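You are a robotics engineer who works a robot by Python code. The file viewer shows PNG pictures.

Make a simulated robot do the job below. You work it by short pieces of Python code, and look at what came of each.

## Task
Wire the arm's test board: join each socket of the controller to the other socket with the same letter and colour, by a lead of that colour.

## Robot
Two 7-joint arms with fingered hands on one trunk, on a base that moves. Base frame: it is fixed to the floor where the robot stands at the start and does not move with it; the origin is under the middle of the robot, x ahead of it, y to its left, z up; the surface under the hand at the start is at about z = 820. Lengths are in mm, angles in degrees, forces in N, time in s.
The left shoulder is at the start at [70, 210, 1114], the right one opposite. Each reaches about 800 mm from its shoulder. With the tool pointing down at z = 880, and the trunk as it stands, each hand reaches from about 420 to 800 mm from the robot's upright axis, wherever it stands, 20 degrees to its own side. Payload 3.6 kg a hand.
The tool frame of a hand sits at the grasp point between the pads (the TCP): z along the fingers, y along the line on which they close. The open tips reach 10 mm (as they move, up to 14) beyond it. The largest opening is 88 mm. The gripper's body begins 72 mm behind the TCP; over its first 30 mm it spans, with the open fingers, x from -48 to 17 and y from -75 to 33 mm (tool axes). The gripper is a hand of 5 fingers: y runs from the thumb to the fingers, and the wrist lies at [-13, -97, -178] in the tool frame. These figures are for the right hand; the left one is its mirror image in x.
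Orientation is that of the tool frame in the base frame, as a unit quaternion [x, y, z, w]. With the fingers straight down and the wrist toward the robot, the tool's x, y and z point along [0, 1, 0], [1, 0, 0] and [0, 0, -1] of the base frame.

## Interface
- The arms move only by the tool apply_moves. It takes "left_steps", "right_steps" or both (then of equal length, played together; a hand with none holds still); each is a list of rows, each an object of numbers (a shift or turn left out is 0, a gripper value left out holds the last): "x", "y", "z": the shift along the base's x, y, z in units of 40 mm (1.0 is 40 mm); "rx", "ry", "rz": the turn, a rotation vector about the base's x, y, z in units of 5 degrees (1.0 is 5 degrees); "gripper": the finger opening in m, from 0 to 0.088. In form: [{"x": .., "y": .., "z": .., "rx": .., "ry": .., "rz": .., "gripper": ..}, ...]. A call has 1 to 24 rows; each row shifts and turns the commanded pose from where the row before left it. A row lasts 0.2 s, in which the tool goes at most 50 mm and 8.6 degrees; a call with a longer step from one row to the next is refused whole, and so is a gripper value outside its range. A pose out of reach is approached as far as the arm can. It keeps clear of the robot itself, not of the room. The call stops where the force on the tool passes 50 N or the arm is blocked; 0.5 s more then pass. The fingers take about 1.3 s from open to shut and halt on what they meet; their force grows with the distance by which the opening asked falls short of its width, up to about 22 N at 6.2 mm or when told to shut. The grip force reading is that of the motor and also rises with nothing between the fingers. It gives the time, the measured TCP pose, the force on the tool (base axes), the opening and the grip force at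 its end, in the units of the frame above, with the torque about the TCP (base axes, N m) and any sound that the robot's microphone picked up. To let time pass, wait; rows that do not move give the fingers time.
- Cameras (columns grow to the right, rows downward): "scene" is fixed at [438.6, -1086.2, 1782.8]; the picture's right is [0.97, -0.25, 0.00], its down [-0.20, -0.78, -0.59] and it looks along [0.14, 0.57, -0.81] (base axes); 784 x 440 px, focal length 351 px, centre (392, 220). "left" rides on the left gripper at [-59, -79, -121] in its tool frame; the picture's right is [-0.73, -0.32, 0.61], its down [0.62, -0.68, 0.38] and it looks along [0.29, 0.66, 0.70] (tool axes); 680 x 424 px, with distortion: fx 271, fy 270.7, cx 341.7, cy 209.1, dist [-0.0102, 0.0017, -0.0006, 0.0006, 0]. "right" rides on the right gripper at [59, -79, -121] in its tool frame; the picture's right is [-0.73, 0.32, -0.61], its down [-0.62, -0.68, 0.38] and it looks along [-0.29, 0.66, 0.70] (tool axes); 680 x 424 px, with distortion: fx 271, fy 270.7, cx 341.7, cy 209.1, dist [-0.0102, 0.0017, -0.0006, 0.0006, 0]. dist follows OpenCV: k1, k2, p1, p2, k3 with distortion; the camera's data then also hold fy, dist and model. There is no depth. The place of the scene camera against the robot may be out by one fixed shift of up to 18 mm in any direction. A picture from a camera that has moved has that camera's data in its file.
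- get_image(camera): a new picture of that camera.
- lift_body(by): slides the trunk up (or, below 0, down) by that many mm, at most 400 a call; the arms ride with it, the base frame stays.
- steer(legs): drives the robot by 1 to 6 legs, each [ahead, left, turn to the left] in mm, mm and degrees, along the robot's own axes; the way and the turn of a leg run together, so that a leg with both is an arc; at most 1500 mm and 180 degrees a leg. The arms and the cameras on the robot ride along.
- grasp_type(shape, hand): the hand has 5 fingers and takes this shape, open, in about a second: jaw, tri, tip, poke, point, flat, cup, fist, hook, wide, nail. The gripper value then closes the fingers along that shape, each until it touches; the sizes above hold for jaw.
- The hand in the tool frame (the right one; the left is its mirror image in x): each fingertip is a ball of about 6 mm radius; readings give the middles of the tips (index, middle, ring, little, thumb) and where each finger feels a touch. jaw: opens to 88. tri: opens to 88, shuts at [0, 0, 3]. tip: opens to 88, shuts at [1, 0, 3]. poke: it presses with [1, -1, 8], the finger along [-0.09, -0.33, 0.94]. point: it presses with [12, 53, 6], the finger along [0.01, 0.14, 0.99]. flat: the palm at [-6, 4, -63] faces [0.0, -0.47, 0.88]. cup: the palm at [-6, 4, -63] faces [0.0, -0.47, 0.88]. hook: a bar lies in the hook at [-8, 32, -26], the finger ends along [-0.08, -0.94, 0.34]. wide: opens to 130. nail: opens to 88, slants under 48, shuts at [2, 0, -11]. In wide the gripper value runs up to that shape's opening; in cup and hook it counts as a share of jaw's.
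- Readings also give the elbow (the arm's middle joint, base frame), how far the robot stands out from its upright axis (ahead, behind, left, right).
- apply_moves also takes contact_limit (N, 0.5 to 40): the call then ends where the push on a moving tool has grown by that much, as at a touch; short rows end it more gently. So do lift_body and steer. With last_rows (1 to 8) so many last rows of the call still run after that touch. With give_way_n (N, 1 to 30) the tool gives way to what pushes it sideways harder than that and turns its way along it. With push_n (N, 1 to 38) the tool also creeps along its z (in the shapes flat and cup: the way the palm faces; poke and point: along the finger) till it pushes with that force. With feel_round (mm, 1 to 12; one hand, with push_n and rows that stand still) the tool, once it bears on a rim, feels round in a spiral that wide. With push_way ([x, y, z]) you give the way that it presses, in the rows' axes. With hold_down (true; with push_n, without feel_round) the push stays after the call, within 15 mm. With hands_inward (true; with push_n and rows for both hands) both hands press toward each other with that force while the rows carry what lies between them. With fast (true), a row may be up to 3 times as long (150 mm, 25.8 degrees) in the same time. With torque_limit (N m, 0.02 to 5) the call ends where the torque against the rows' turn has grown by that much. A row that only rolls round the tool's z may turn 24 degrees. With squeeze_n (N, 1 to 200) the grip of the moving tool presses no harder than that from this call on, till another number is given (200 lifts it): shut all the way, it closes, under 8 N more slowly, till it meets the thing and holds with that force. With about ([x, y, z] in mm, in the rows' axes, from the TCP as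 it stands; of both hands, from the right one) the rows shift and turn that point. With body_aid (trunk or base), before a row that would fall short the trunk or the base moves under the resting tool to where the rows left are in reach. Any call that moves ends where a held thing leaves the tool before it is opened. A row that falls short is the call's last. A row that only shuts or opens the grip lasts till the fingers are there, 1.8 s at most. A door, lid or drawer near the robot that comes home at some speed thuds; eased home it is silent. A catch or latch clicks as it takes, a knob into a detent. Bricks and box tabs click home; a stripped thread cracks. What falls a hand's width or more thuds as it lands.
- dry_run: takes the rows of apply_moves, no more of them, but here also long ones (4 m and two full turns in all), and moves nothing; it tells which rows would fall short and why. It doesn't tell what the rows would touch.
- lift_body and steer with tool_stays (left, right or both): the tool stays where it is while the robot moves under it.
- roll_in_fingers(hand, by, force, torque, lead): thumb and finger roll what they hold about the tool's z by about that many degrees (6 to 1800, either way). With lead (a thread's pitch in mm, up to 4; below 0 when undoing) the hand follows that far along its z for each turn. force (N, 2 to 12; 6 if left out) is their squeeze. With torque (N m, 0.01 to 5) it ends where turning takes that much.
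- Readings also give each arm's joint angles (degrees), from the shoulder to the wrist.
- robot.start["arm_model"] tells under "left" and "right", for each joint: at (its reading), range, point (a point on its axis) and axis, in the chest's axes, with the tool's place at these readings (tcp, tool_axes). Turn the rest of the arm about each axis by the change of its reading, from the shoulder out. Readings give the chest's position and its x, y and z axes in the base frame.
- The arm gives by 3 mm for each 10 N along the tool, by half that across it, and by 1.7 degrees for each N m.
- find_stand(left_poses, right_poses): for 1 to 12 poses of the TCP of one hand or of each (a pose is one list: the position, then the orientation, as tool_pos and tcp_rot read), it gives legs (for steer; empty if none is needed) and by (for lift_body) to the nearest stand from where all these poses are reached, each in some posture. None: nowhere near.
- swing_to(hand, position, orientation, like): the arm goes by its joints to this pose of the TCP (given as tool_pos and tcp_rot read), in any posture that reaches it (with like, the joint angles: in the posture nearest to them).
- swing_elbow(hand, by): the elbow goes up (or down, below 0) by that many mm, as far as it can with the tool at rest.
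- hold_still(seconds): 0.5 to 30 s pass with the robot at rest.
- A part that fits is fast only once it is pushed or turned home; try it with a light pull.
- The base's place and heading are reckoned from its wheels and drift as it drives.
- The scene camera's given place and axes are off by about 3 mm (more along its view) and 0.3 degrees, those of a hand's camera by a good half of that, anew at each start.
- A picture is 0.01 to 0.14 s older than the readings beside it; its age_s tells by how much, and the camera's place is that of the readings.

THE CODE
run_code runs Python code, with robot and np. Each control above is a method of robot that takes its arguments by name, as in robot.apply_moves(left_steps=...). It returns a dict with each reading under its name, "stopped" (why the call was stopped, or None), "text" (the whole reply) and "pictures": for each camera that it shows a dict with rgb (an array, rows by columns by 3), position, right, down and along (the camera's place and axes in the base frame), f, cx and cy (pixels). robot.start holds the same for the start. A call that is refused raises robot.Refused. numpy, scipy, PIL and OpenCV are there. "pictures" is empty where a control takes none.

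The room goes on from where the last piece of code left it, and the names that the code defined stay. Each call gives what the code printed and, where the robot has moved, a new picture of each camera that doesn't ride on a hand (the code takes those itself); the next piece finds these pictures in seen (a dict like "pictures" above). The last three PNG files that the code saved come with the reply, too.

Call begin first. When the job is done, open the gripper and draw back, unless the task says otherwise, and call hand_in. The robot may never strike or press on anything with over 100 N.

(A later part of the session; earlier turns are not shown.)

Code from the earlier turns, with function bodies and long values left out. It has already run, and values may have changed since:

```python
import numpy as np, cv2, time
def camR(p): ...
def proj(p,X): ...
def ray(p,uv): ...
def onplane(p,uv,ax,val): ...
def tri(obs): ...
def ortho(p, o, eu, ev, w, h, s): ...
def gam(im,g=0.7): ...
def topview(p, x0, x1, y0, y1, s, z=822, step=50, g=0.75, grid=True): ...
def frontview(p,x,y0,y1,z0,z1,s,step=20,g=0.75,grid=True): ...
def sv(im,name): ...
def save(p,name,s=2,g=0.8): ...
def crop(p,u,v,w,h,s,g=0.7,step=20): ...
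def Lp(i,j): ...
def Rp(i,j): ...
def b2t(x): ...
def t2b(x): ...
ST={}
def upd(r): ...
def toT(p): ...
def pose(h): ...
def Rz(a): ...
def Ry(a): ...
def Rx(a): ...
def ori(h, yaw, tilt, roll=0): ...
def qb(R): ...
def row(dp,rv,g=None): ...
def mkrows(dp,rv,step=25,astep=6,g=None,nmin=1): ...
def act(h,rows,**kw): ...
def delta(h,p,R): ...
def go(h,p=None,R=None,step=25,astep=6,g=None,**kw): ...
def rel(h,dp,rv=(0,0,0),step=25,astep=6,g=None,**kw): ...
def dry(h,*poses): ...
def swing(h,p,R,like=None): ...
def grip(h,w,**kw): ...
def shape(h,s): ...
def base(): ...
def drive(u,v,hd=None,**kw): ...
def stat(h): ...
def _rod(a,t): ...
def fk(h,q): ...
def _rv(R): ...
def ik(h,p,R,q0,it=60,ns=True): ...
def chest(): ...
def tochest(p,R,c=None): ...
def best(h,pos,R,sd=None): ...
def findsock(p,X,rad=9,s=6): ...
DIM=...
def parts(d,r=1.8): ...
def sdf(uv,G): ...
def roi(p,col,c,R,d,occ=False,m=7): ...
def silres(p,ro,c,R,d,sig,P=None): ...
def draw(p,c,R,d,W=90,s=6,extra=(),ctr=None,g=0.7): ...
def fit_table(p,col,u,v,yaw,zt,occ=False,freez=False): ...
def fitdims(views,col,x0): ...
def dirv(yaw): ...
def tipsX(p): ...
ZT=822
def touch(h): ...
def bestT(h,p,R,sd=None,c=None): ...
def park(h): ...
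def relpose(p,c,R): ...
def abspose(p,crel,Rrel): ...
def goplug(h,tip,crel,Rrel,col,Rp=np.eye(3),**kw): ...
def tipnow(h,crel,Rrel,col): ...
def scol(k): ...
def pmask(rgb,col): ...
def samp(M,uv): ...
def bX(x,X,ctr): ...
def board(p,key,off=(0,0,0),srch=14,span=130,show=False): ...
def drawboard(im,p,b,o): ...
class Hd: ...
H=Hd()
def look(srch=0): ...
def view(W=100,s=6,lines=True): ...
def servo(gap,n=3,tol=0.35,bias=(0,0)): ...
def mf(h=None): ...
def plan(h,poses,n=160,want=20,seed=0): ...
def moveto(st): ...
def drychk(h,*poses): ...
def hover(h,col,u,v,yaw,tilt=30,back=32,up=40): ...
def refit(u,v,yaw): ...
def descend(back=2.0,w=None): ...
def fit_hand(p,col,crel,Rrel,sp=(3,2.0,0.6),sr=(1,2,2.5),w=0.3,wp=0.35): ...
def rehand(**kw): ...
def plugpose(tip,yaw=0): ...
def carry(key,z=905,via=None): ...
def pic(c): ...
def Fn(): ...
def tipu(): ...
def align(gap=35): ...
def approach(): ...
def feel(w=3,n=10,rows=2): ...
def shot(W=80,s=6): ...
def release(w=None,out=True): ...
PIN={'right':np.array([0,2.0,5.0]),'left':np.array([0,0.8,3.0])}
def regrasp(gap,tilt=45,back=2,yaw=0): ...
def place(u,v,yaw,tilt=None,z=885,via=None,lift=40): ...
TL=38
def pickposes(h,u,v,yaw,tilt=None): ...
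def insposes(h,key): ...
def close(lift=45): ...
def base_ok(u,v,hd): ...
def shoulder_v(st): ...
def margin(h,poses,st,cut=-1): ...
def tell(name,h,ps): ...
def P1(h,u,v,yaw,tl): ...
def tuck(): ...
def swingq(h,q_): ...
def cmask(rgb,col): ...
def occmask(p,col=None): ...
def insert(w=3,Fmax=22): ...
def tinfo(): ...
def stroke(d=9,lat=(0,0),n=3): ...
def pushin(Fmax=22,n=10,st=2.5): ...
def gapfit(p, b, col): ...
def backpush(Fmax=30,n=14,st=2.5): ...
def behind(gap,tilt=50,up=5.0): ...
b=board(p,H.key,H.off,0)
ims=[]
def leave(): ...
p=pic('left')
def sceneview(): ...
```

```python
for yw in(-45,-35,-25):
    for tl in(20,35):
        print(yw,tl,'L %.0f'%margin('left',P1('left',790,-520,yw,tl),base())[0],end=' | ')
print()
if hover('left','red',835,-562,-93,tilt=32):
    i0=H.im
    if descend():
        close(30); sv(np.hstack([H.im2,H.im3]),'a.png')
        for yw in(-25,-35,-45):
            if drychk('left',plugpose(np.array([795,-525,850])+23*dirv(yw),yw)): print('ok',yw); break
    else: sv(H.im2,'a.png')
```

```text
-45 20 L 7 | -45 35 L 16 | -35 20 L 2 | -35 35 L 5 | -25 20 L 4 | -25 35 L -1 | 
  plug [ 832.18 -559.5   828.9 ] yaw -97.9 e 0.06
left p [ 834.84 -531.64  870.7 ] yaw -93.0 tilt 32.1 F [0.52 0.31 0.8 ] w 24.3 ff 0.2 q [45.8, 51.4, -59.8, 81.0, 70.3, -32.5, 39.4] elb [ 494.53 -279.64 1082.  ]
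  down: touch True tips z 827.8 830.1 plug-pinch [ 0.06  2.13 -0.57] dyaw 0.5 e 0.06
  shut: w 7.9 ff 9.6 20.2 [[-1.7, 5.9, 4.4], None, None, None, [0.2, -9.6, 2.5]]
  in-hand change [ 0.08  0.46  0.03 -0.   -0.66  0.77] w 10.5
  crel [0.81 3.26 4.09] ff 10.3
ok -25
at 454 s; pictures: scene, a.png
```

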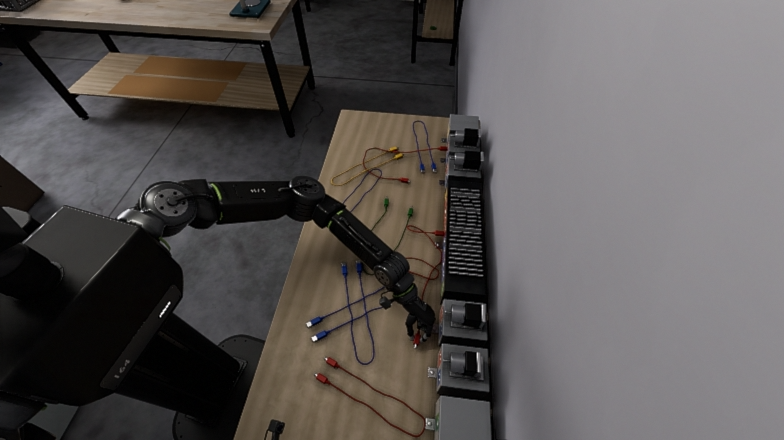

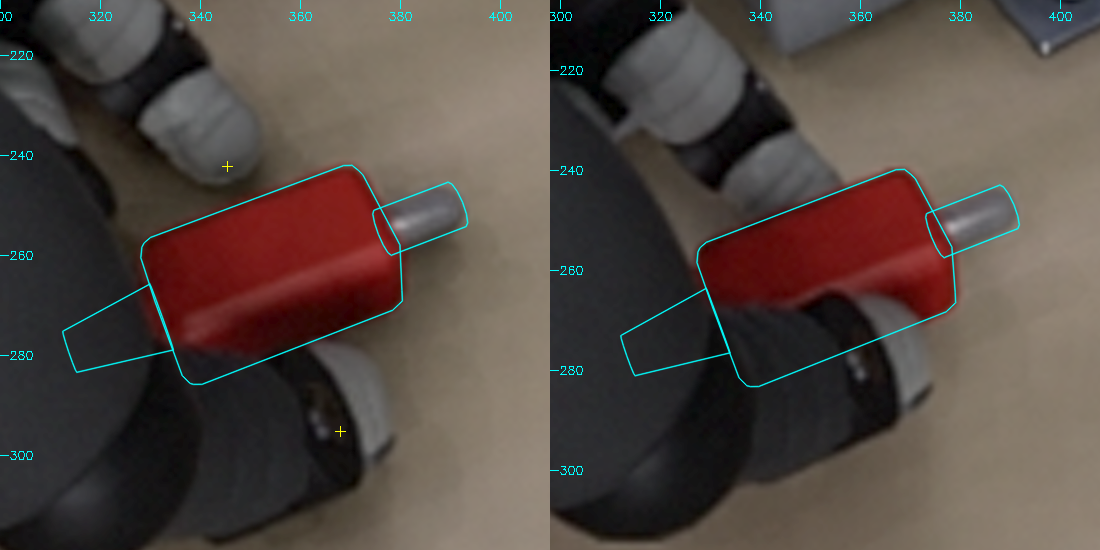

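```python
ok=place(805,-540,-25,z=858) or place(805,-540,-33,z=858); print(ok); stat('left')
p=pic('left'); c,y,e=fit_table(p,'red',805,-540,-30,ZT,occmask(p)); print(c,y,e)
rel('left',(-40,15,10)); p=pic('left'); c,y,e=fit_table(p,'red',c[0],c[1],y,ZT,occmask(p)); print(c,y,e); save(p,'a.png',1.3)
tell('R','right',pickposes('right',c[0],c[1],y)+insposes('right','drD'))
```

```text
set down True [ 802.46 -544.65  830.3 ]
True
left p [ 803.42 -544.38  869.9 ] yaw -25.1 tilt 31.3 F [-0.39 -0.37  0.2 ] w 23.0 ff 0.0 q [15.8, 2.2, -10.3, 97.8, -30.3, -81.1, 92.5] elb [ 404.29 -487.06  928.3 ]
[ 804.42 -543.5   828.9 ] -63.86608117409562 0.08407257332886034
[ 802.58 -547.01  828.9 ] -60.073308618929595 0.06007575089869382
R right [ 269. -105.   52.] m 15
at 468 s; pictures: scene, a.png
```

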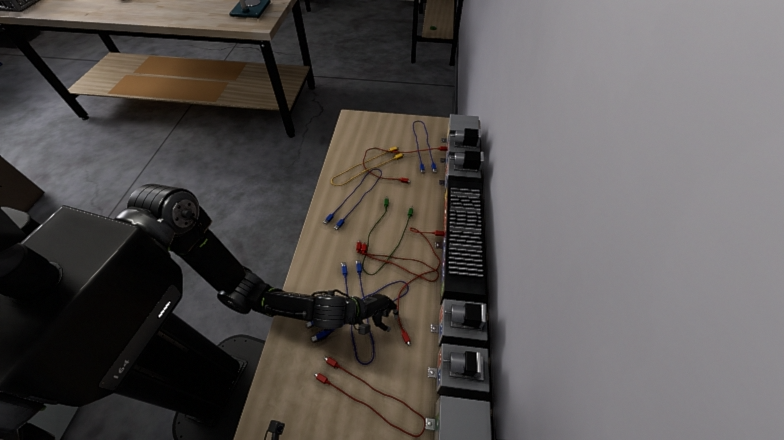

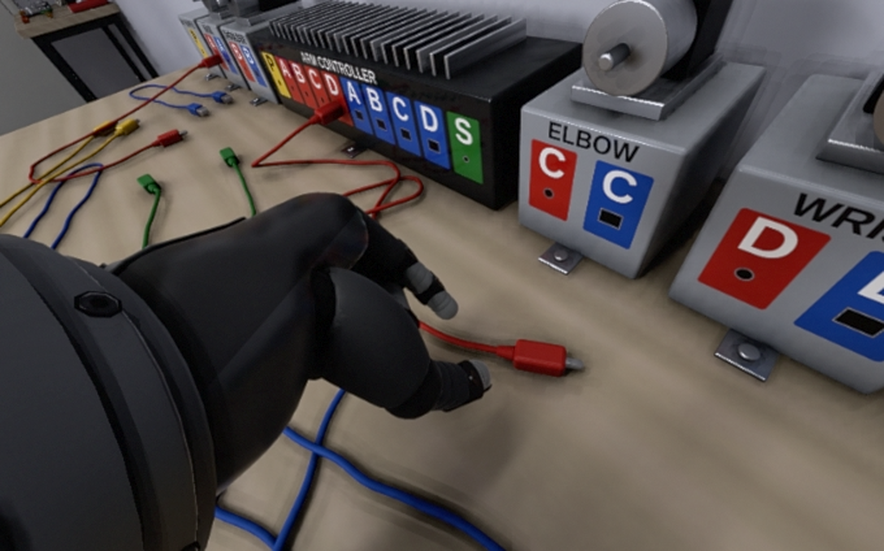

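```python
go('left',(760,-480,960),ori('left',-70,25)); stat('left')
park('left'); stat('left')
ps=pickposes('right',802,-547,-60)+insposes('right','drD'); st=(265,-105,50); m,qs=margin('right',ps,st); print(m,np.round(qs))
drive(150,-300,0); stat('right')
r=upd(robot.swing_elbow(hand='right',by=200)); stat('right')
def ready(h,q_=None):
    cp,cR=chest(); s=1 if h=='left' else -1; hd=base()[2]
    p=cp+cR@np.array([480,s*260,-170]); R=ori(h,hd-s*80,25); b=bestT(h,p,R,[np.array([60,55,-70,115,50,-45,70.])])
    swing(h,p,R,b[0]); stat(h)
ready('right')
```

```text
! left hand out of reach, approached as far as the arm can: row 6 (row 6: the arm would meet the robot's body; short by 12.0 mm and 6.0 degrees)
  off left [-1.1  17.49 33.1 ] [  2.13   1.72 -17.83]
left p [ 761.1  -497.49  926.9 ] yaw -52.4 tilt 27.7 F [ 0.04 -0.09 -0.7 ] w 23.1 ff 0.1 q [12.3, -10.2, 15.9, 118.2, -11.2, -81.0, 35.0] elb [ 377.12 -535.3   928.5 ]
  ! left hand out of reach, approached as far as the arm can: row 1 (row 1: the arm would meet the robot's body; short by 13.0 mm and 0.0 degrees)
  off left [-0.18  0.47 13.2 ] [0. 0. 0.]
  ! left hand out of reach, approached as far as the arm can: row 1 (row 1: the arm would meet the robot's body; short by 18.0 mm and 7.0 degrees)
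  off left [-81.61   5.71 100.05] [ 12.45   3.67 -47.68]
left p [ 761.24 -497.87  926.8 ] yaw -52.3 tilt 27.6 F [-0.15 -0.17  0.4 ] w 23.1 ff 0.0 q [12.3, -10.2, 15.8, 118.1, -11.3, -81.0, 35.2] elb [ 377.12 -535.3   928.5 ]
12.033219381324386 [[  21.  106.  -90.   97.   78.  -69. -145.]
 [  12.   98.  -87.   84.   81.  -62. -149.]
 [   9.  109. -112.   95.   -7.  -35. -112.]
 [   1.  103. -101.   82.    3.  -27. -119.]]
right p [ 711.85 -388.01 1180.3 ] yaw 104.1 tilt -8.0 F [ 0.22 -0.02  0.7 ] w 25.5 ff 0.0 q [12.9, 7.1, -16.6, 118.2, -78.3, -2.2, 79.6] elb [ 314.53 -545.23  928.4 ]
right p [ 711.8  -388.14 1180.4 ] yaw 103.8 tilt -8.0 F [ 0.06  0.13 -0.5 ] w 25.5 ff 0.0 q [67.3, 47.2, -89.8, 118.3, -68.7, -66.2, 110.9] elb [ 432.32 -722.47 1127.2 ]
right p [ 633.73 -565.77 1045.9 ] yaw 79.9 tilt 25.0 F [-0.17  0.15 -0.3 ] w 25.5 ff 0.0 q [66.5, 81.3, -68.0, 126.2, 64.8, -52.3, 70.1] elb [ 291.49 -814.5  1200.5 ]
at 479 s; pictures: scene
```

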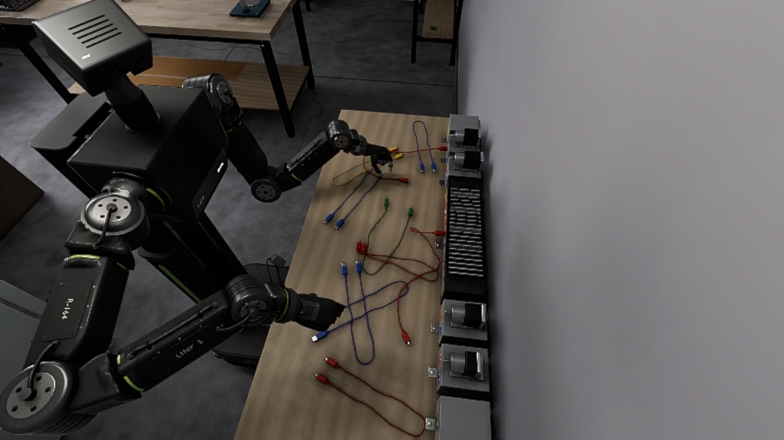

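```python
r=upd(robot.swing_elbow(hand='left',by=120)); print(r['stopped']); stat('left')
go('left',(700,20,1000),ori('left',-60,25)); stat('left')
ready('left')
st=(268,-105,52); m,qs=margin('right',ps,st); print(m,np.round(qs))
moveto(st); stat('right'); stat('left')
p0=np.array([740,-480,1000.]); R=ori('right',-60,TL); b=bestT('right',p0,R,[qs[0]]); print(b[:3],b[3][3])
```

```text
None
left p [684.41 -40.9  925.6 ] yaw -42.4 tilt 27.6 F [ 0.19  0.07 -0.6 ] w 23.1 ff 0.1 q [12.3, -10.2, 15.9, 118.0, -11.3, -80.8, 35.2] elb [ 314.64 -141.55  928.6 ]
  ! left hand out of reach, approached as far as the arm can: row 1 (row 1: the arm would meet the robot's body; short by 25.0 mm and 5.0 degrees)
  off left [15.64 59.95 74.7 ] [  1.65   2.17 -17.89]
left p [684.36 -39.95 925.3 ] yaw -42.4 tilt 27.6 F [-0.2   0.24 -0.2 ] w 23.1 ff 0.1 q [12.6, -10.8, 16.5, 118.1, -11.5, -80.9, 34.3] elb [ 316.27 -144.89  931.8 ]
left p [ 633.19  -46.14 1044.9 ] yaw -80.0 tilt 24.7 F [-0.01 -1.08 -0.1 ] w 23.1 ff 0.1 q [59.9, 81.1, -61.2, 126.3, 64.5, -53.1, 69.3] elb [ 292.84  203.48 1197.1 ]
15.429794846852246 [[  21.  107.  -94.   97.   79.  -66. -144.]
 [  12.   99.  -91.   85.   83.  -59. -148.]
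 [   9.  108. -116.   94.  -11.  -36. -105.]
 [   1.  103. -105.   81.   -2.  -27. -111.]]
  base [ 264.3 -106.    51.4]
right p [ 768.97  111.68 1047.5 ] yaw 131.2 tilt 25.0 F [-0.41 -0.05  0.2 ] w 25.5 ff 0.1 q [63.0, 81.0, -64.5, 126.2, 64.5, -52.6, 69.8] elb [ 753.02 -308.62 1197.5 ]
left p [ 363.98  436.07 1045.8 ] yaw -28.6 tilt 25.0 F [-0.28 -0.65 -0.3 ] w 23.1 ff 0.0 q [59.7, 81.2, -61.2, 126.3, 64.5, -52.6, 69.4] elb [ -45.19  324.16 1195.9 ]
(array([  -5.74,  133.83,  -75.05,  122.48,   90.64,  -55.4 , -142.14]), np.float64(2.4717823676773297e-13), np.float64(13.171832554884503)) [  93.8  -449.5   191.38]
at 488 s; pictures: scene
```

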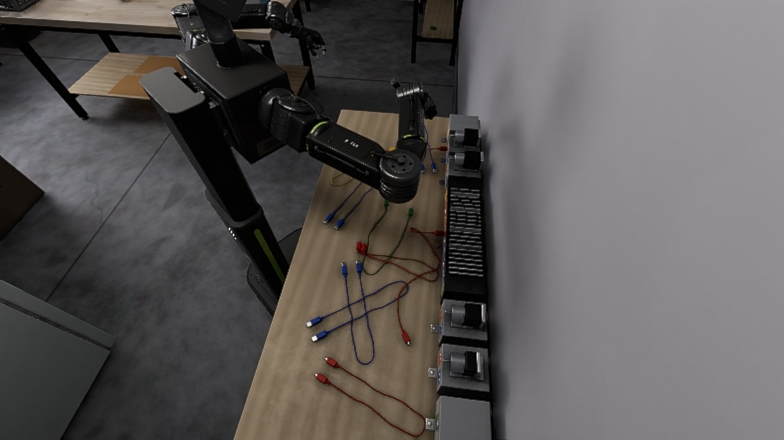

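```python
w=[((700,-300,1060),ori('right',70,25)),((660,-560,1060),ori('right',30,25))]
if drychk('right',*w):
    for x in w: go('right',*x,step=35,astep=8); stat('right')
    p0=np.array([700,-570,1030.]); R=ori('right',-60,TL); b=bestT('right',p0,R,[qs[0]]); print(b[:3])
    q0=np.array(ST['right_joint angles']); cp,cR=chest()
    for t in np.linspace(0,1,6):
        pp,RR,P,A=fk('right',q0+(b[0]-q0)*t); print(np.round(cp+cR@pp),np.round(cp+cR@P[3]),np.round(cp+cR@P[5]))
    swing('right',p0,R,b[0]); stat('right')
    print(drychk('right',*pickposes('right',802,-547,-60),plugpose((800,-560,880),-40) if 0 else (np.array([802,-547,880.]),R),*insposes('right','drD')))
```

```text
DRY: right hand would fall short: row 1, 2 (row 1: joint 4 at its end (1 is at the shoulder); short by 315.0 mm and 46.0 degrees; another posture of the arm reaches the last pose; with body_aid the robot looks for a place from which the rows are in reach)
at 488 s; pictures: scene
```

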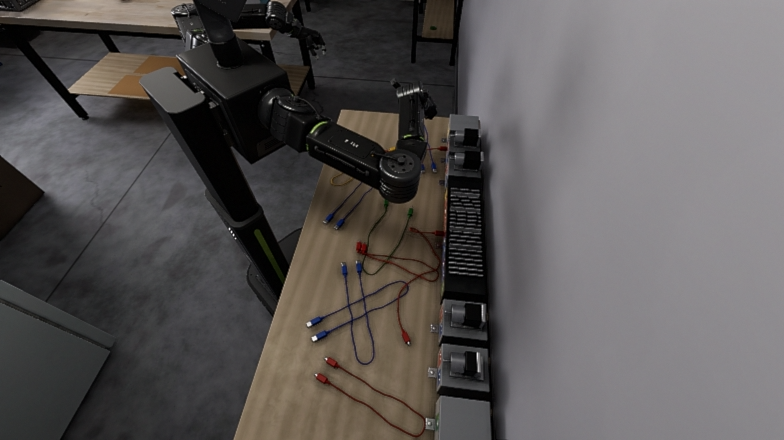

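```python
def qpath(h,q1,n=6):
    q0=np.array(ST[h+'_joint angles']); cp,cR=chest(); out=[]
    for t in np.linspace(0,1,n):
        pp,RR,P,A=fk(h,q0+(np.array(q1)-q0)*t); out.append(np.r_[cp+cR@pp,cp+cR@P[3],cp+cR@P[5]])
    return np.round(out)
p0=np.array([740,-570,1030.]); R=ori('right',-60,TL); b=bestT('right',p0,R,[qs[0]]); qT=b[0]; print(qT,b[2])
drive(60,-106); print(qpath('right',qT))
qm=np.array([20,110,-75,110,75,-50,60.]); print(qpath('right',qm)[-1])
swingq('right',qm); swingq('right',qT)
```

```text
[  -1.21  135.43  -90.48  112.39   92.42  -46.18 -158.  ] 11.570349030678273
[[ 569.  110. 1046.  550. -311. 1197.  552.  -19. 1202.]
 [ 592.  -32.  931.  524. -357. 1216.  580.  -84. 1127.]
 [ 593. -195.  876.  499. -386. 1256.  589. -172. 1078.]
 [ 581. -351.  881.  478. -391. 1310.  584. -268. 1066.]
 [ 562. -480.  935.  465. -370. 1367.  573. -356. 1096.]
 [ 539. -571. 1029.  459. -324. 1418.  564. -419. 1161.]]
[ 596. -330.  863.  492. -382. 1296.  616. -269. 1056.]
right p [ 593.78 -328.71  862.7 ] yaw 96.7 tilt -20.3 F [-0.28  0.43  0.  ] w 25.5 ff 0.2 q [20.0, 110.5, -75.1, 110.6, 75.0, -49.9, 60.2] elb [ 488.7  -380.41 1298.1 ]
[520.0, 267.0, 578.0, 619.0]
right p [ 539.04 -571.09 1028.  ] yaw -60.3 tilt 38.2 F [-0.78  0.34 -0.1 ] w 25.5 ff 0.1 q [-0.5, 135.2, -91.0, 112.6, 91.4, -46.3, -157.1] elb [ 458.01 -328.96 1416.1 ]
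[520.0, 267.0, 578.0, 681.0]
at 497 s; pictures: scene
```

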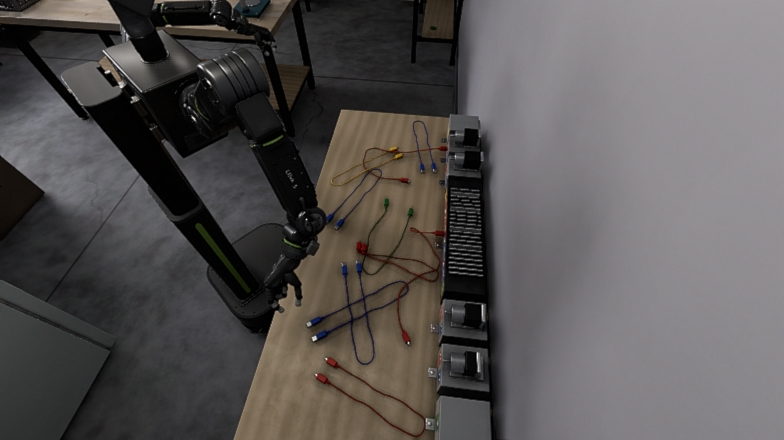

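```python
drive(266,-106); print(base())
if hover('right','red',802,-547,-60,tilt=TL):
    sv(H.im,'a.png')
    R=ori('right',H.yaw,TL)
    print(drychk('right',(H.c,R),(H.c+[0,0,50],R),(np.array([815,-590,885.]),ori('right',-30,TL)),*insposes('right','drD')))
```

```text
(np.float64(266.2964991796181), np.float64(-105.61621336082676), np.float64(51.4))
  off right [4.51 2.01 0.1 ] [ 0.31 -0.06  0.08]
  plug [ 803.38 -542.92  828.9 ] yaw -59.3 e 0.15
right p [ 787.99 -520.36  869.2 ] yaw -60.1 tilt 37.7 F [-0.16  1.23 -0.2 ] w 27.1 ff 0.1 q [-6.2, 107.8, -74.1, 96.9, 85.1, -57.9, -142.9] elb [ 715.42 -359.01 1282.1 ]
True
at 501 s; pictures: scene, a.png
```

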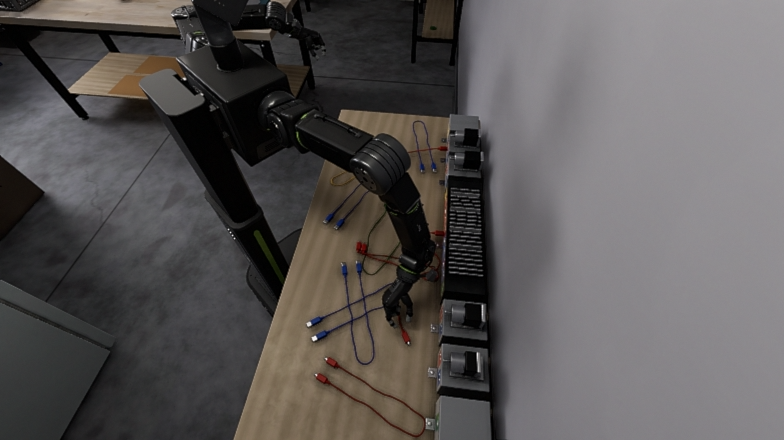

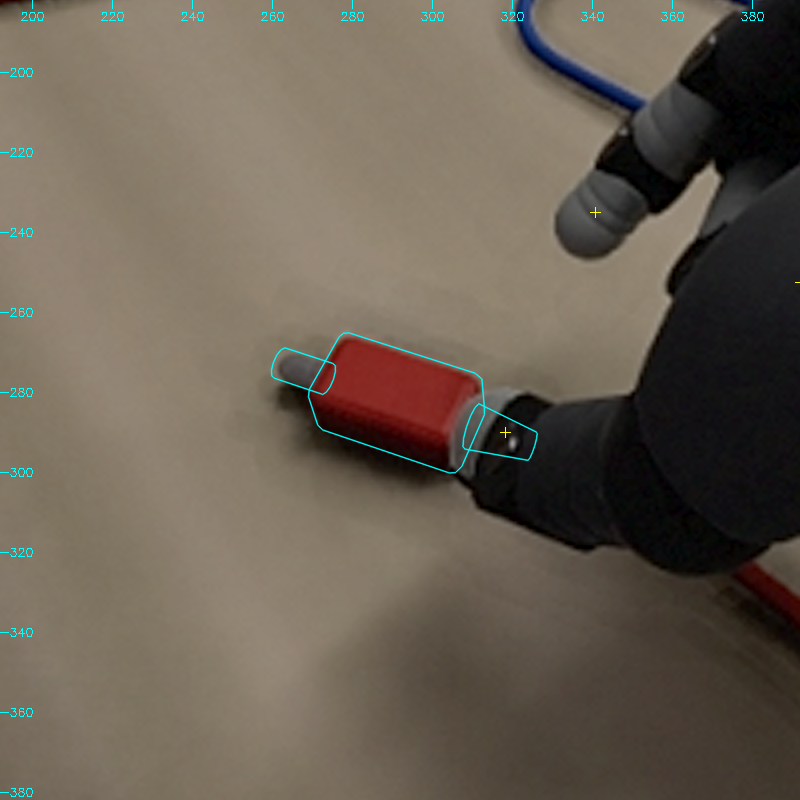

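```python
lib18=r'''
def behind(gap,tilt=50,up=4.0):
    h=H.h; d=DIM[H.col]; S=board(H.p,H.key,H.off,4)['S']; sg=-1 if h=='left' else 1
    off=np.array([-gap-d['L']-10,sg*1.0,up]); PN=PIN[h]-[0,0,1.0]
    for tl in(tilt,45,40,35):
        R=ori(h,0,tl); t=S+off-R@PN
        if drychk(h,(t+[-8,0,20],R),(t,R),(t+[18,0,0],R)): break
    else: return False
    go(h,t+[-8,0,20],R,step=10,astep=4); grip(h,20)
    for w in(7,3.5):
        grip(h,w); T=np.array(ST[h+'_fingertips'])
        if T[0,1]-T[4,1]<17.5: break
    print('  tips',T[0],T[4],ST[h+'_finger_force'],'tilt',tl)
    if T[0,1]-T[4,1]<8: return False
    for k,dd in enumerate(([-8,0,8],[0,0,0],[0,0,0])):
        p=pic(h); b=board(p,H.key,H.off,3 if k==0 else 0); H.off=b['x'][:3].copy()
        e=b['S']+off+dd-(p['tp']+p['tR']@PN)
        if k==2 and np.abs(e[1:]).max()<0.9: break
        rel(h,e*(0.7 if k==2 else 1),step=4,contact_limit=3)
    p=pic(h); b=board(p,H.key,H.off,0); H.p=p; H.b=b; H.S=b['S']
    print('  behind: off by',p['tp']+p['tR']@PN-(b['S']+off),'n',b['n'])
    H.crel,H.Rrel=relpose(p,b['S']-[gap+d['L']/2+4,0,0],np.eye(3)); H.F0=mf(); H.snap=None
    H.im2=draw(p,b['S']-[gap+d['L']/2,0,0],np.eye(3),d,110,5,tipsX(p),ctr=b['S']-[gap+d['L'],0,0]); return True
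def stroke(d=9,lat=(0,0),n=3):
    r=upd(robot.apply_moves(**{H.h+'_steps':[row([d/n,lat[0]/n,lat[1]/n],[0,0,0])]*n}))
    T=np.array(ST[H.h+'_fingertips'])[[0,4]]@pose(H.h)[1].T; H.skew=T[0,0]-T[1,0]
    print('   ',np.round(tipu()-H.S,1),'F',np.round(Fn()-H.F0,1),'skew %.1f'%H.skew,r['stopped'] or '',r.get('heard') or '')
    if r.get('heard'): H.snap=r.get('heard')
def pushin(Fmax=13.5,n=8,st=2.5):
    for i in range(n):
        stroke(st,n=1); F=Fn()-H.F0
        if(not H.snap and(-F[0]>Fmax or H.skew>4.2)) or(H.snap and -F[0]>10): break
    return H.snap
def backpush(Fmax=26,n=14,st=2.5):
    for i in range(n):
        stroke(st,n=1); F=Fn()-H.F0
        if -F[0]>Fmax or(H.snap and -F[0]>12) or (tipu()-H.S)[0]>DIM[H.col]['pl']+6: break
    return H.snap
def grid(ims,sz=420,nc=4):
    ims=[cv2.resize(i,(sz,sz),interpolation=cv2.INTER_AREA) for i in ims]
    nc=min(nc,len(ims)); ims+=[ims[0]*0]*(-len(ims)%nc)
    return np.vstack([np.hstack(ims[i:i+nc]) for i in range(0,len(ims),nc)])
def finish():
    s=pushin(); H.ims.append(shot())
    release(); b=board(H.p,H.key,H.off,4); H.gap=gapfit(H.p,b,H.col); print('  released: snap',s,'gap',H.gap); H.ims.append(H.im4)
    if not s and 1.5<H.gap<8.5 and behind(H.gap):
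        H.ims.append(H.im2); s=backpush(); H.ims.append(shot(100,5)); leave(); H.ims.append(H.im4)
    print('  RESULT',H.key,'snap',s,'gap',H.gap)
def insert(w=3):
    H.ims=[]
    if not align(30): return
    if np.abs(H.aerr[1:]).max()>3: align(30)
    H.ims.append(H.im3)
    approach(); H.ims.append(shot()); feel(w,10); H.ims.append(shot())
    if H.snap or (tipu()-H.S)[0]>4.8: finish()
    sv(grid(H.ims),'a.png')
'''
open('lib18.py','w').write(lib18); exec(lib18)
if descend():
    close(); i1=H.im2; i2=H.im3
    if carry('drD',z=880,via=[((825,-590,880),-30)]):
        rehand(sp=(3,2,0.6),sr=(5,12,8)); look(); sv(grid([i1,i2,H.im3]),'a.png'); save(H.p,'b.png',1.2)
else: sv(H.im2,'a.png')
```

```text
down: touch True tips z 827.9 829.1 plug-pinch [ 2.74  1.31 -0.06] dyaw -0.3 e 0.10
  shut: w 12.8 ff 10.5 15.3 [[4.0, 8.8, 3.5], None, None, None, [1.2, -7.3, 3.0]]
  in-hand change [ 0.93  0.79 -0.09 -0.01 -0.88 -2.18] w 11.6
  crel [1.96 1.21 6.98] ff 9.8
right p [ 820.91 -606.81  875.8 ] yaw 2.0 tilt 37.4 F [-0.35  0.08  0.  ] w 12.9 ff 9.8 q [-1.6, 105.2, -110.5, 93.9, -15.6, -40.1, -96.5] elb [ 701.08 -377.52 1268.5 ]
  look: tip-socket [-43.98  -3.92  14.72] ang [ 0.05 -0.16 -0.31] S [ 893.3  -604.13  858.22] n 102 rms 0.11
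  in-hand change [ 0.33  0.39 -0.01  0.13 -5.08 -2.27] w 12.9
  look: tip-socket [-43.76  -4.44  16.77] ang [ 0.15 -5.24 -2.6 ] S [ 893.3  -604.13  858.2 ] n 102 rms 0.12
at 517 s; pictures: scene, a.png, b.png
```

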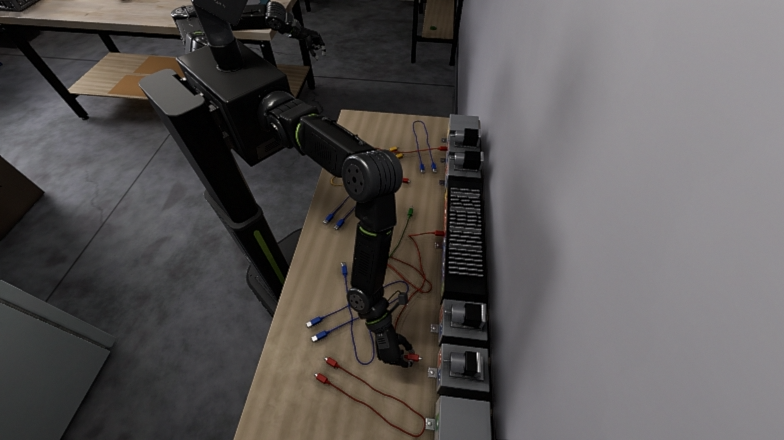

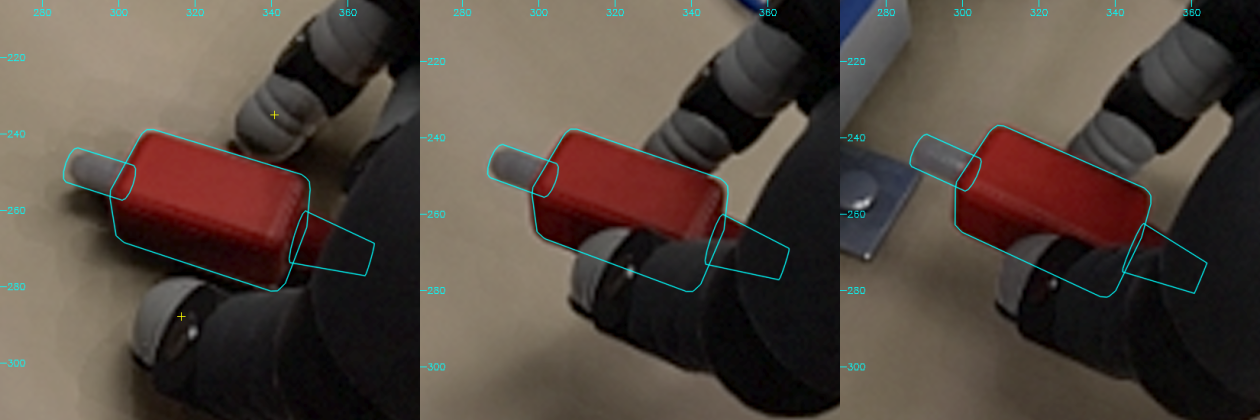

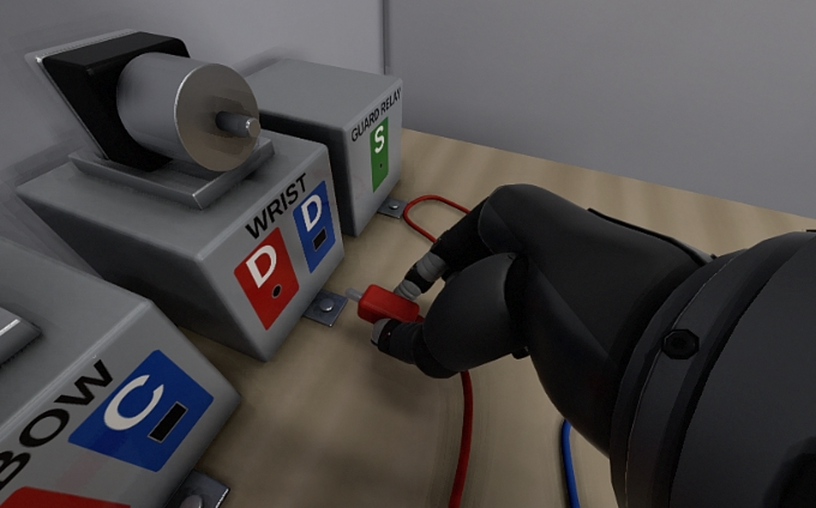

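```python
insert()
```

```text
in-hand change [-0.01 -0.03 -0.   -0.17 -0.76  0.67] w 12.9
  look: tip-socket [-29.44  -0.33   1.53] ang [-0.57 -0.77  0.56] S [ 892.68 -603.18  858.04] n 105 rms 0.13
  approach: S [array([ 892.68, -603.18,  858.04]), array([ 892.53, -603.84,  857.77])] to go [15.24 -0.43 -0.21]
  touch True tip-S [ 0.62 -0.02  0.11] F [-2.03  0.18  0.07] ff 19.0 None
  feel: 17.1s None went [array([2.44, 1.71, 1.7 ])] tip-S [3.83 1.27 2.16] F [-5.74 -0.2  -0.73] ff 22.2 None
at 541 s; pictures: scene, a.png
```

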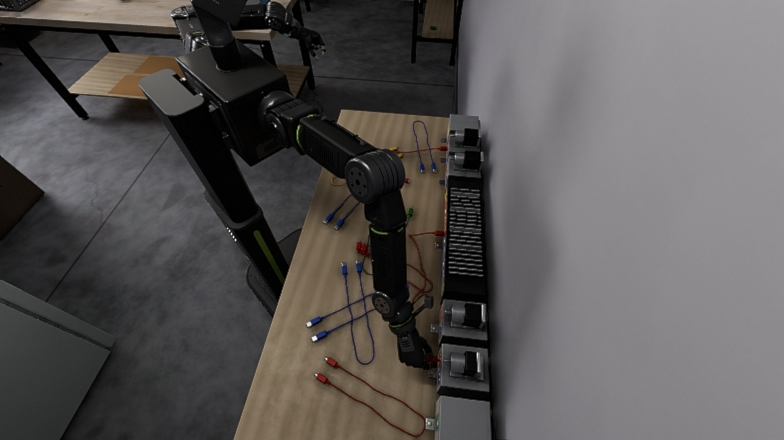

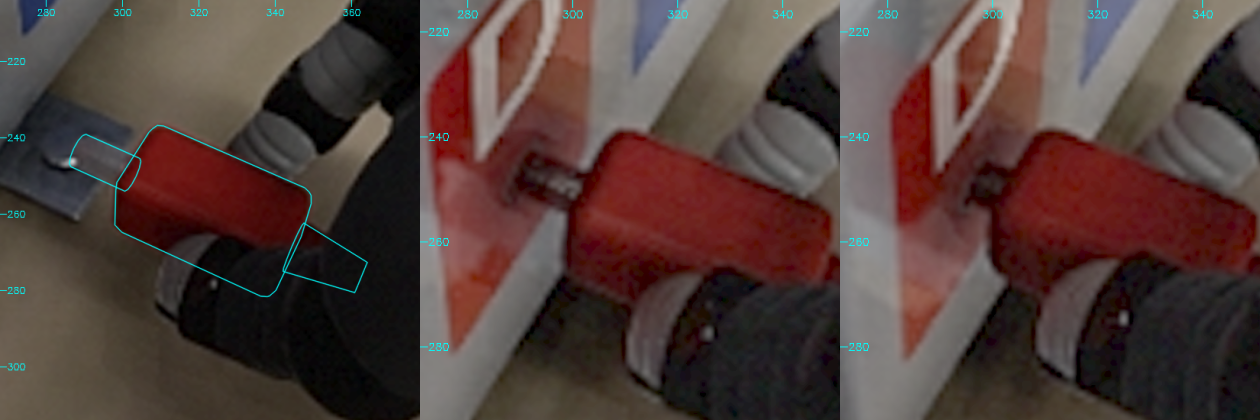

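```python
H.ims=[]; finish(); sv(grid(H.ims),'a.png')
```

```text
[6.6 0.4 4.1] F [-7.7  0.  -0.7] skew 1.8  
    [7.1 0.5 3.9] F [-11.3   0.9   0.1] skew 1.8  
    [9.2 0.9 2.1] F [-10.1  -0.3  -0.8] skew 1.6  snap
  eased F [-2.23  0.43 -0.83] tip-S [7.34 0.09 2.18]
  released: snap snap gap 1.5
  RESULT drD snap snap gap 1.5
at 550 s; pictures: scene, a.png
```

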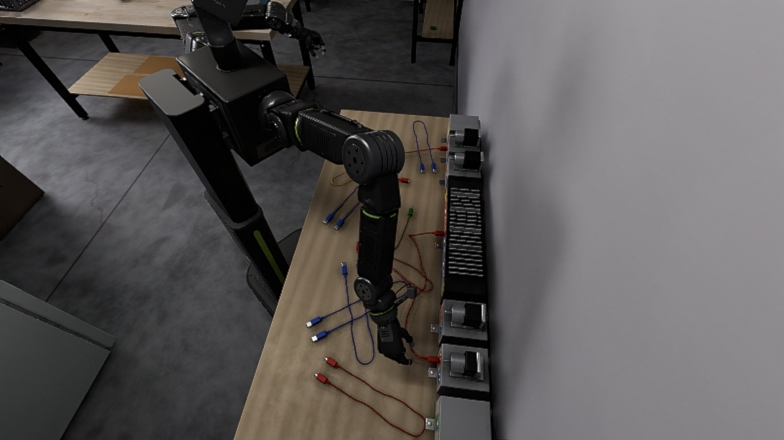

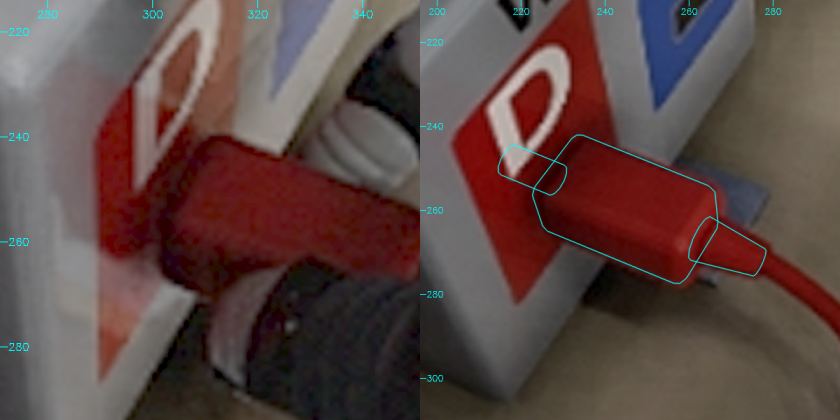

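```python
lib19=r'''
def pushin(Fmax=13.5,n=8,st=2.5):
    for i in range(n):
        stroke(st,n=1); F=Fn()-H.F0
        if(not H.snap and(-F[0]>Fmax or H.skew>4.2)) or(H.snap and(-F[0]>12.5 or H.skew>4.2)): break
    return H.snap
def ready(h,z=-130):
    cp,cR=chest(); s=1 if h=='left' else -1; hd=base()[2]
    p=cp+cR@np.array([490,s*260,z]); R=ori(h,hd-s*80,25); b=bestT(h,p,R,[np.array([60,55,-70,115,50,-45,70.])])
    qp=qpath(h,b[0],9); lo=qp[:,2].min(); um=qp[:,[0,3,6]].max(); vm=qp[:,[1,4,7]].min()
    if lo<930 or um>850 or vm<-930: print('  ready: not swung, low %d umax %d vmin %d'%(lo,um,vm)); return False
    swing(h,p,R,b[0]); stat(h); return True
'''
open('lib19.py','w').write(lib19); exec(lib19)
go('right',(760,-620,1050),ori('right',0,30)); stat('right')
drive(100,-106); drive(100,-106,15); stat('right'); ready('right')
sv(sceneview(),'a.png')
```

```text
right p [ 758.6  -618.55 1051.8 ] yaw -0.1 tilt 30.0 F [-0.52  0.23  0.4 ] w 25.1 ff 0.1 q [5.4, 139.7, -118.8, 111.1, -36.3, -21.2, -95.0] elb [ 621.19 -346.32 1428.8 ]
right p [ 195.38 -807.7  1051.7 ] yaw -36.1 tilt 30.2 F [-0.87  0.3   0.9 ] w 25.1 ff 0.1 q [5.5, 139.7, -118.9, 111.1, -36.4, -21.2, -95.0] elb [ 247.04 -508.41 1431.3 ]
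  ready: not swung, low 884 umax 642 vmin -808
at 556 s; pictures: scene, a.png
```

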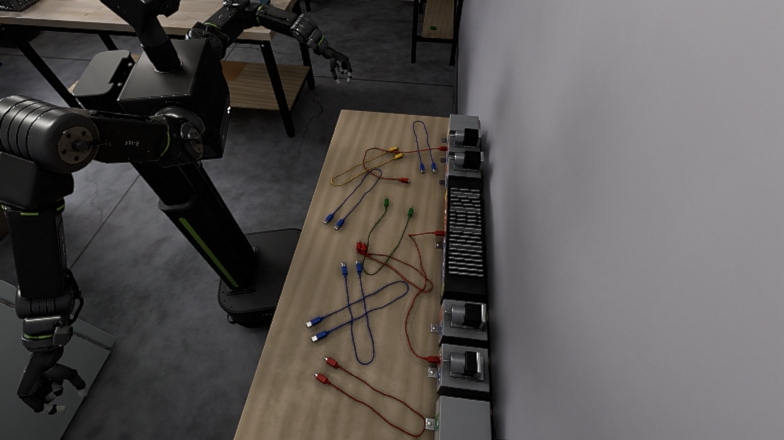

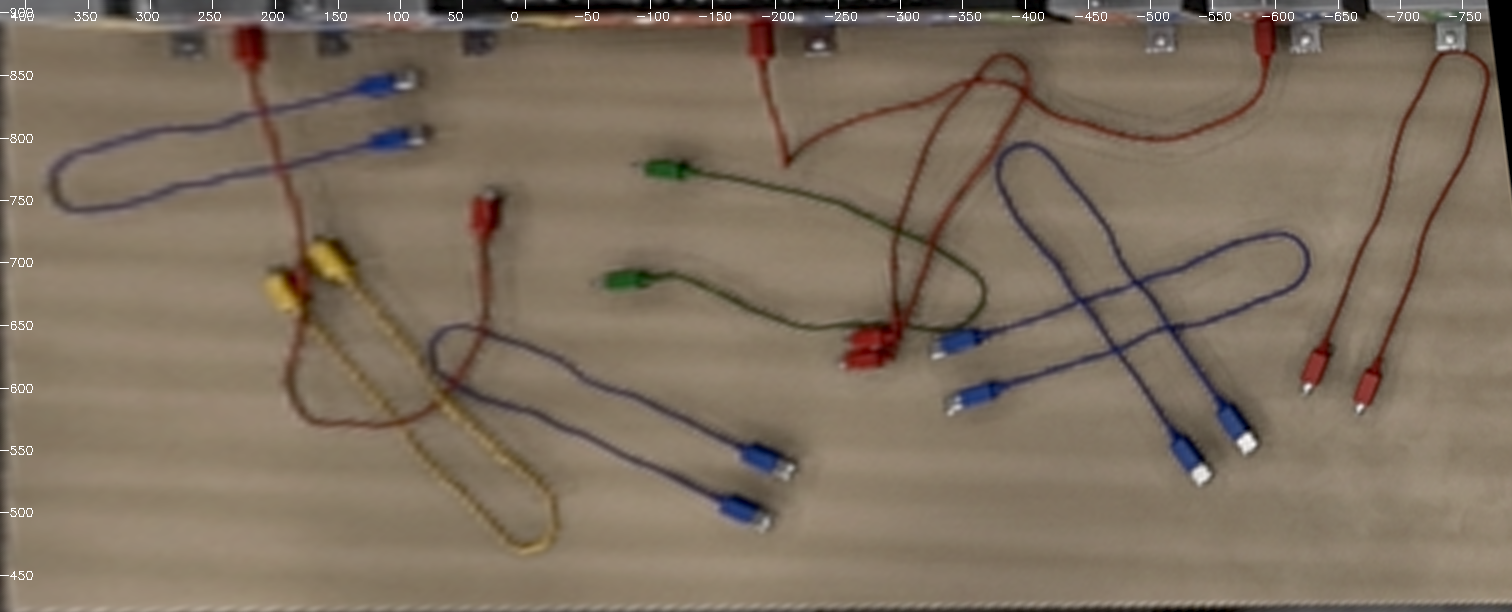

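```python
drive(0,-106)
cp,cR=chest(); p=cp+cR@np.array([490,-260,-130]); R=ori('right',95,25); b=bestT('right',p,R,[np.array([60,55,-70,115,50,-45,70.])]); swing('right',p,R,b[0]); stat('right')
ps=pickposes('right',620,-280,125)+P1('right',620,-254,90,15)
tell('pick','right',ps); tell('both','right',ps+insposes('right','drC')); tell('ins','right',insposes('right','drC'))
```

```text
right p [ 538.2  -226.65 1086.2 ] yaw 94.7 tilt 24.9 F [0.43 0.28 0.1 ] w 25.1 ff 0.1 q [61.6, 79.0, -55.1, 125.1, 69.5, -59.8, 67.5] elb [ 280.64 -558.51 1200.2 ]
pick right [   2. -108.   15.] m 21
both right [218.  22.   1.] m 18
ins right [213.  96.  47.] m 15
at 561 s; pictures: scene
```

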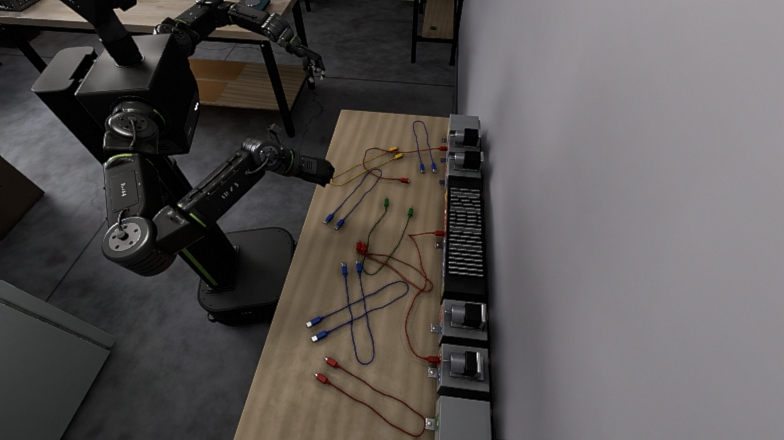

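```python
moveto((210,15,2))
H.h='right'; H.col='red'
w=[((600,-300,950),ori('right',90,15)),((615,-300,868),ori('right',90,15))]
if drychk('right',*w):
    for x in w: go('right',*x,g=25)
    p=pic('right'); sv(topview(p,570,700,-330,-200,6,z=826,step=10),'a.png'); stat('right')
```

```text
base [206.3  17.5   1.3]
right p [ 614.29 -299.94  869.1 ] yaw 90.2 tilt 14.6 F [ 0.73  0.61 -0.2 ] w 25.6 ff 0.0 q [39.9, 89.3, -77.4, 122.8, 33.8, -26.0, 71.4] elb [ 314.58 -494.94 1194.2 ]
at 569 s; pictures: scene, a.png
```

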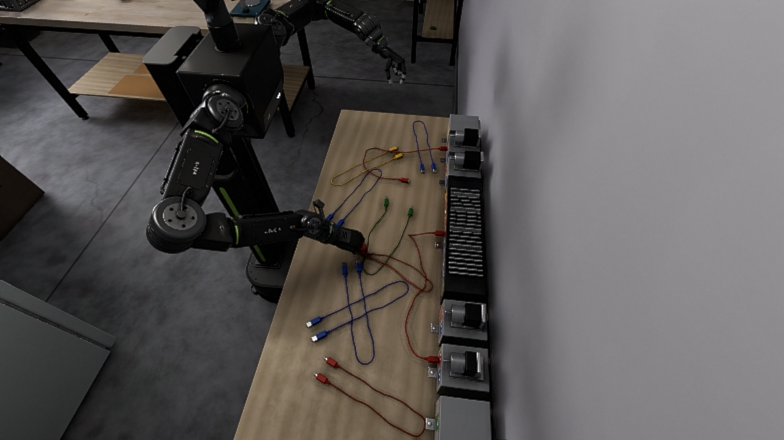

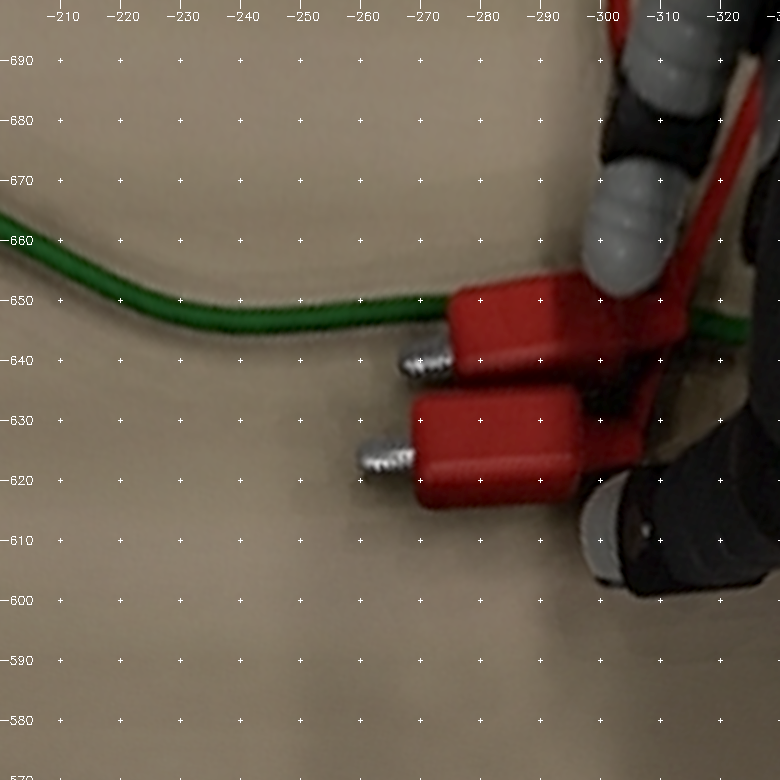

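```python
R=ori('right',90,15); IDX=np.array(ST['right_fingertips'])[0]+[-0.5,2,2]
def idxto(X,**kw): return go('right',np.array(X,float)-R@IDX,R,**kw)
idxto((632.5,-259.5,845),step=10); idxto((632.5,-259.5,836),step=4)
r=upd(robot.apply_moves(right_steps=mkrows((0,0,-14),(0,0,0),1.5),contact_limit=3)); p=pic('right'); X=p['tp']+p['tR']@IDX; print(X)
i1=crop(p,325,265,110,110,5)[0]
if X[2]<830:
    z=X[2]+1
    for t in((625,-263.5),(617,-264),(603,-268.5),(597,-272)): idxto((t[0],t[1],z),step=4,contact_limit=5)
    i2=crop(pic('right'),325,265,110,110,5)[0]
    rel('right',(3,2,0)); rel('right',(0,0,30),step=8)
go('right',(615,-315,872),ori('right',100,20)); p=pic('right')
sv(np.hstack([i1,i2,cv2.resize(topview(p,570,690,-330,-210,5,z=828,step=20),(550,550))]),'a.png')
```

```text
off right [ 1.32 -2.94 -0.12] [-0.15 -0.03  0.48]
[ 634.1  -259.34  827.13]
at 581 s; pictures: scene, a.png
```

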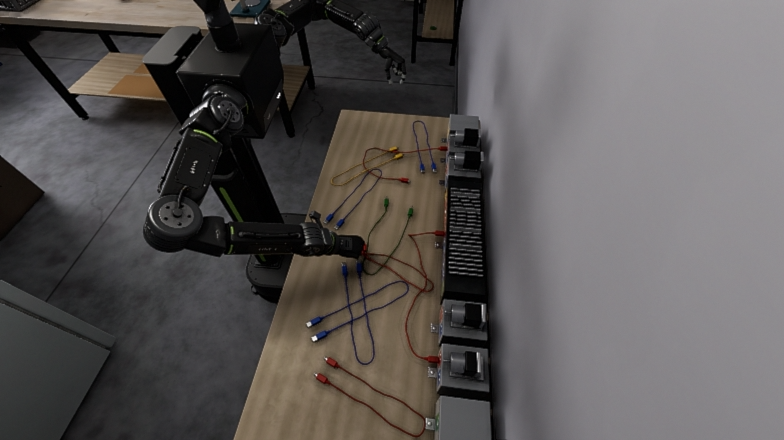

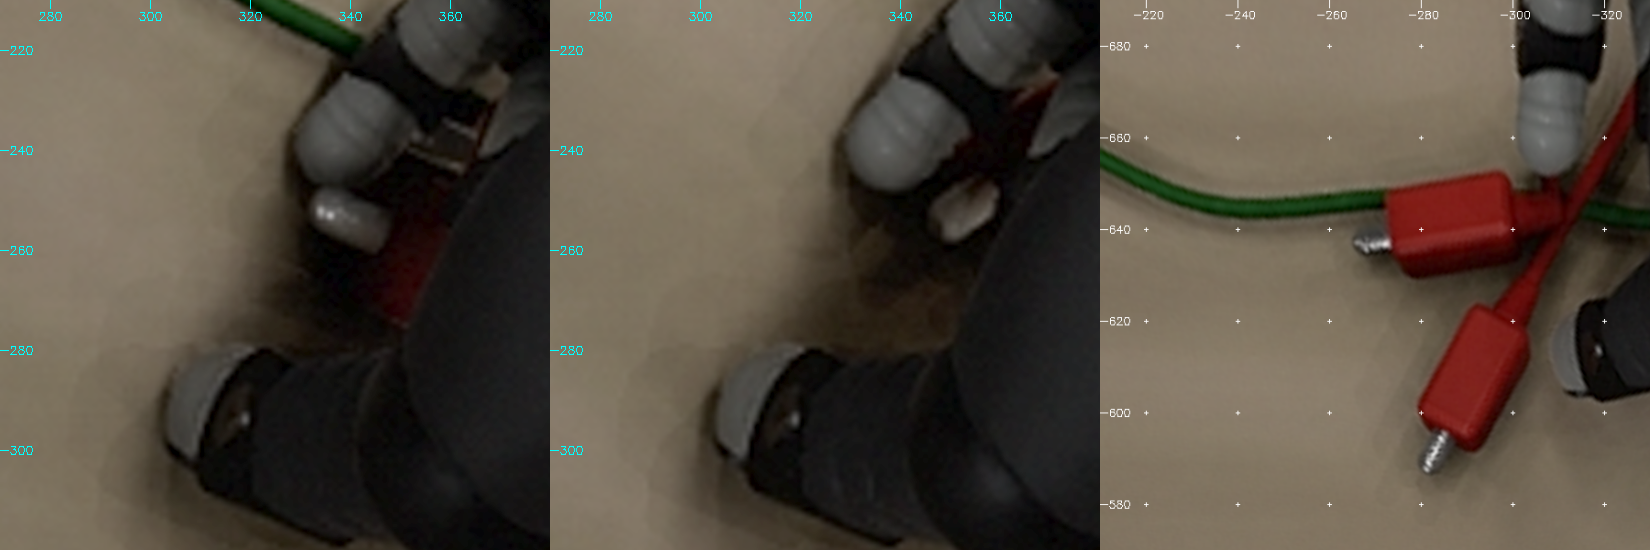

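```python
ps=pickposes('right',607,-292,153)
for st in[(120,-130,0),(150,-100,0),(100,-50,0),(200,-150,0),(206,17,1)]: print(st,'%.0f'%margin('right',ps,st)[0],end=' | ')
rel('right',(0,0,70)); moveto((130,-120,1))
if hover('right','red',607,-292,153,tilt=TL): sv(H.im,'a.png')
```

```text
(120, -130, 0) 8 | (150, -100, 0) 10 | (100, -50, 0) -1 | (200, -150, 0) 21 | (206, 17, 1) 4 |   base [ 128.7 -119.7    0.8]
  off right [ 1.61  2.05 -2.  ] [ 0.19 -0.5   0.09]
  plug [ 607.51 -294.03  828.9 ] yaw 150.7 e 0.10
right p [ 633.9  -308.58  872.  ] yaw 152.6 tilt 38.4 F [ 0.09 -0.5  -0.1 ] w 26.8 ff 0.1 q [58.7, 41.5, -73.4, 60.1, 125.0, -75.6, -45.9] elb [ 423.88 -511.29 1093.4 ]
at 588 s; pictures: scene, a.png
```

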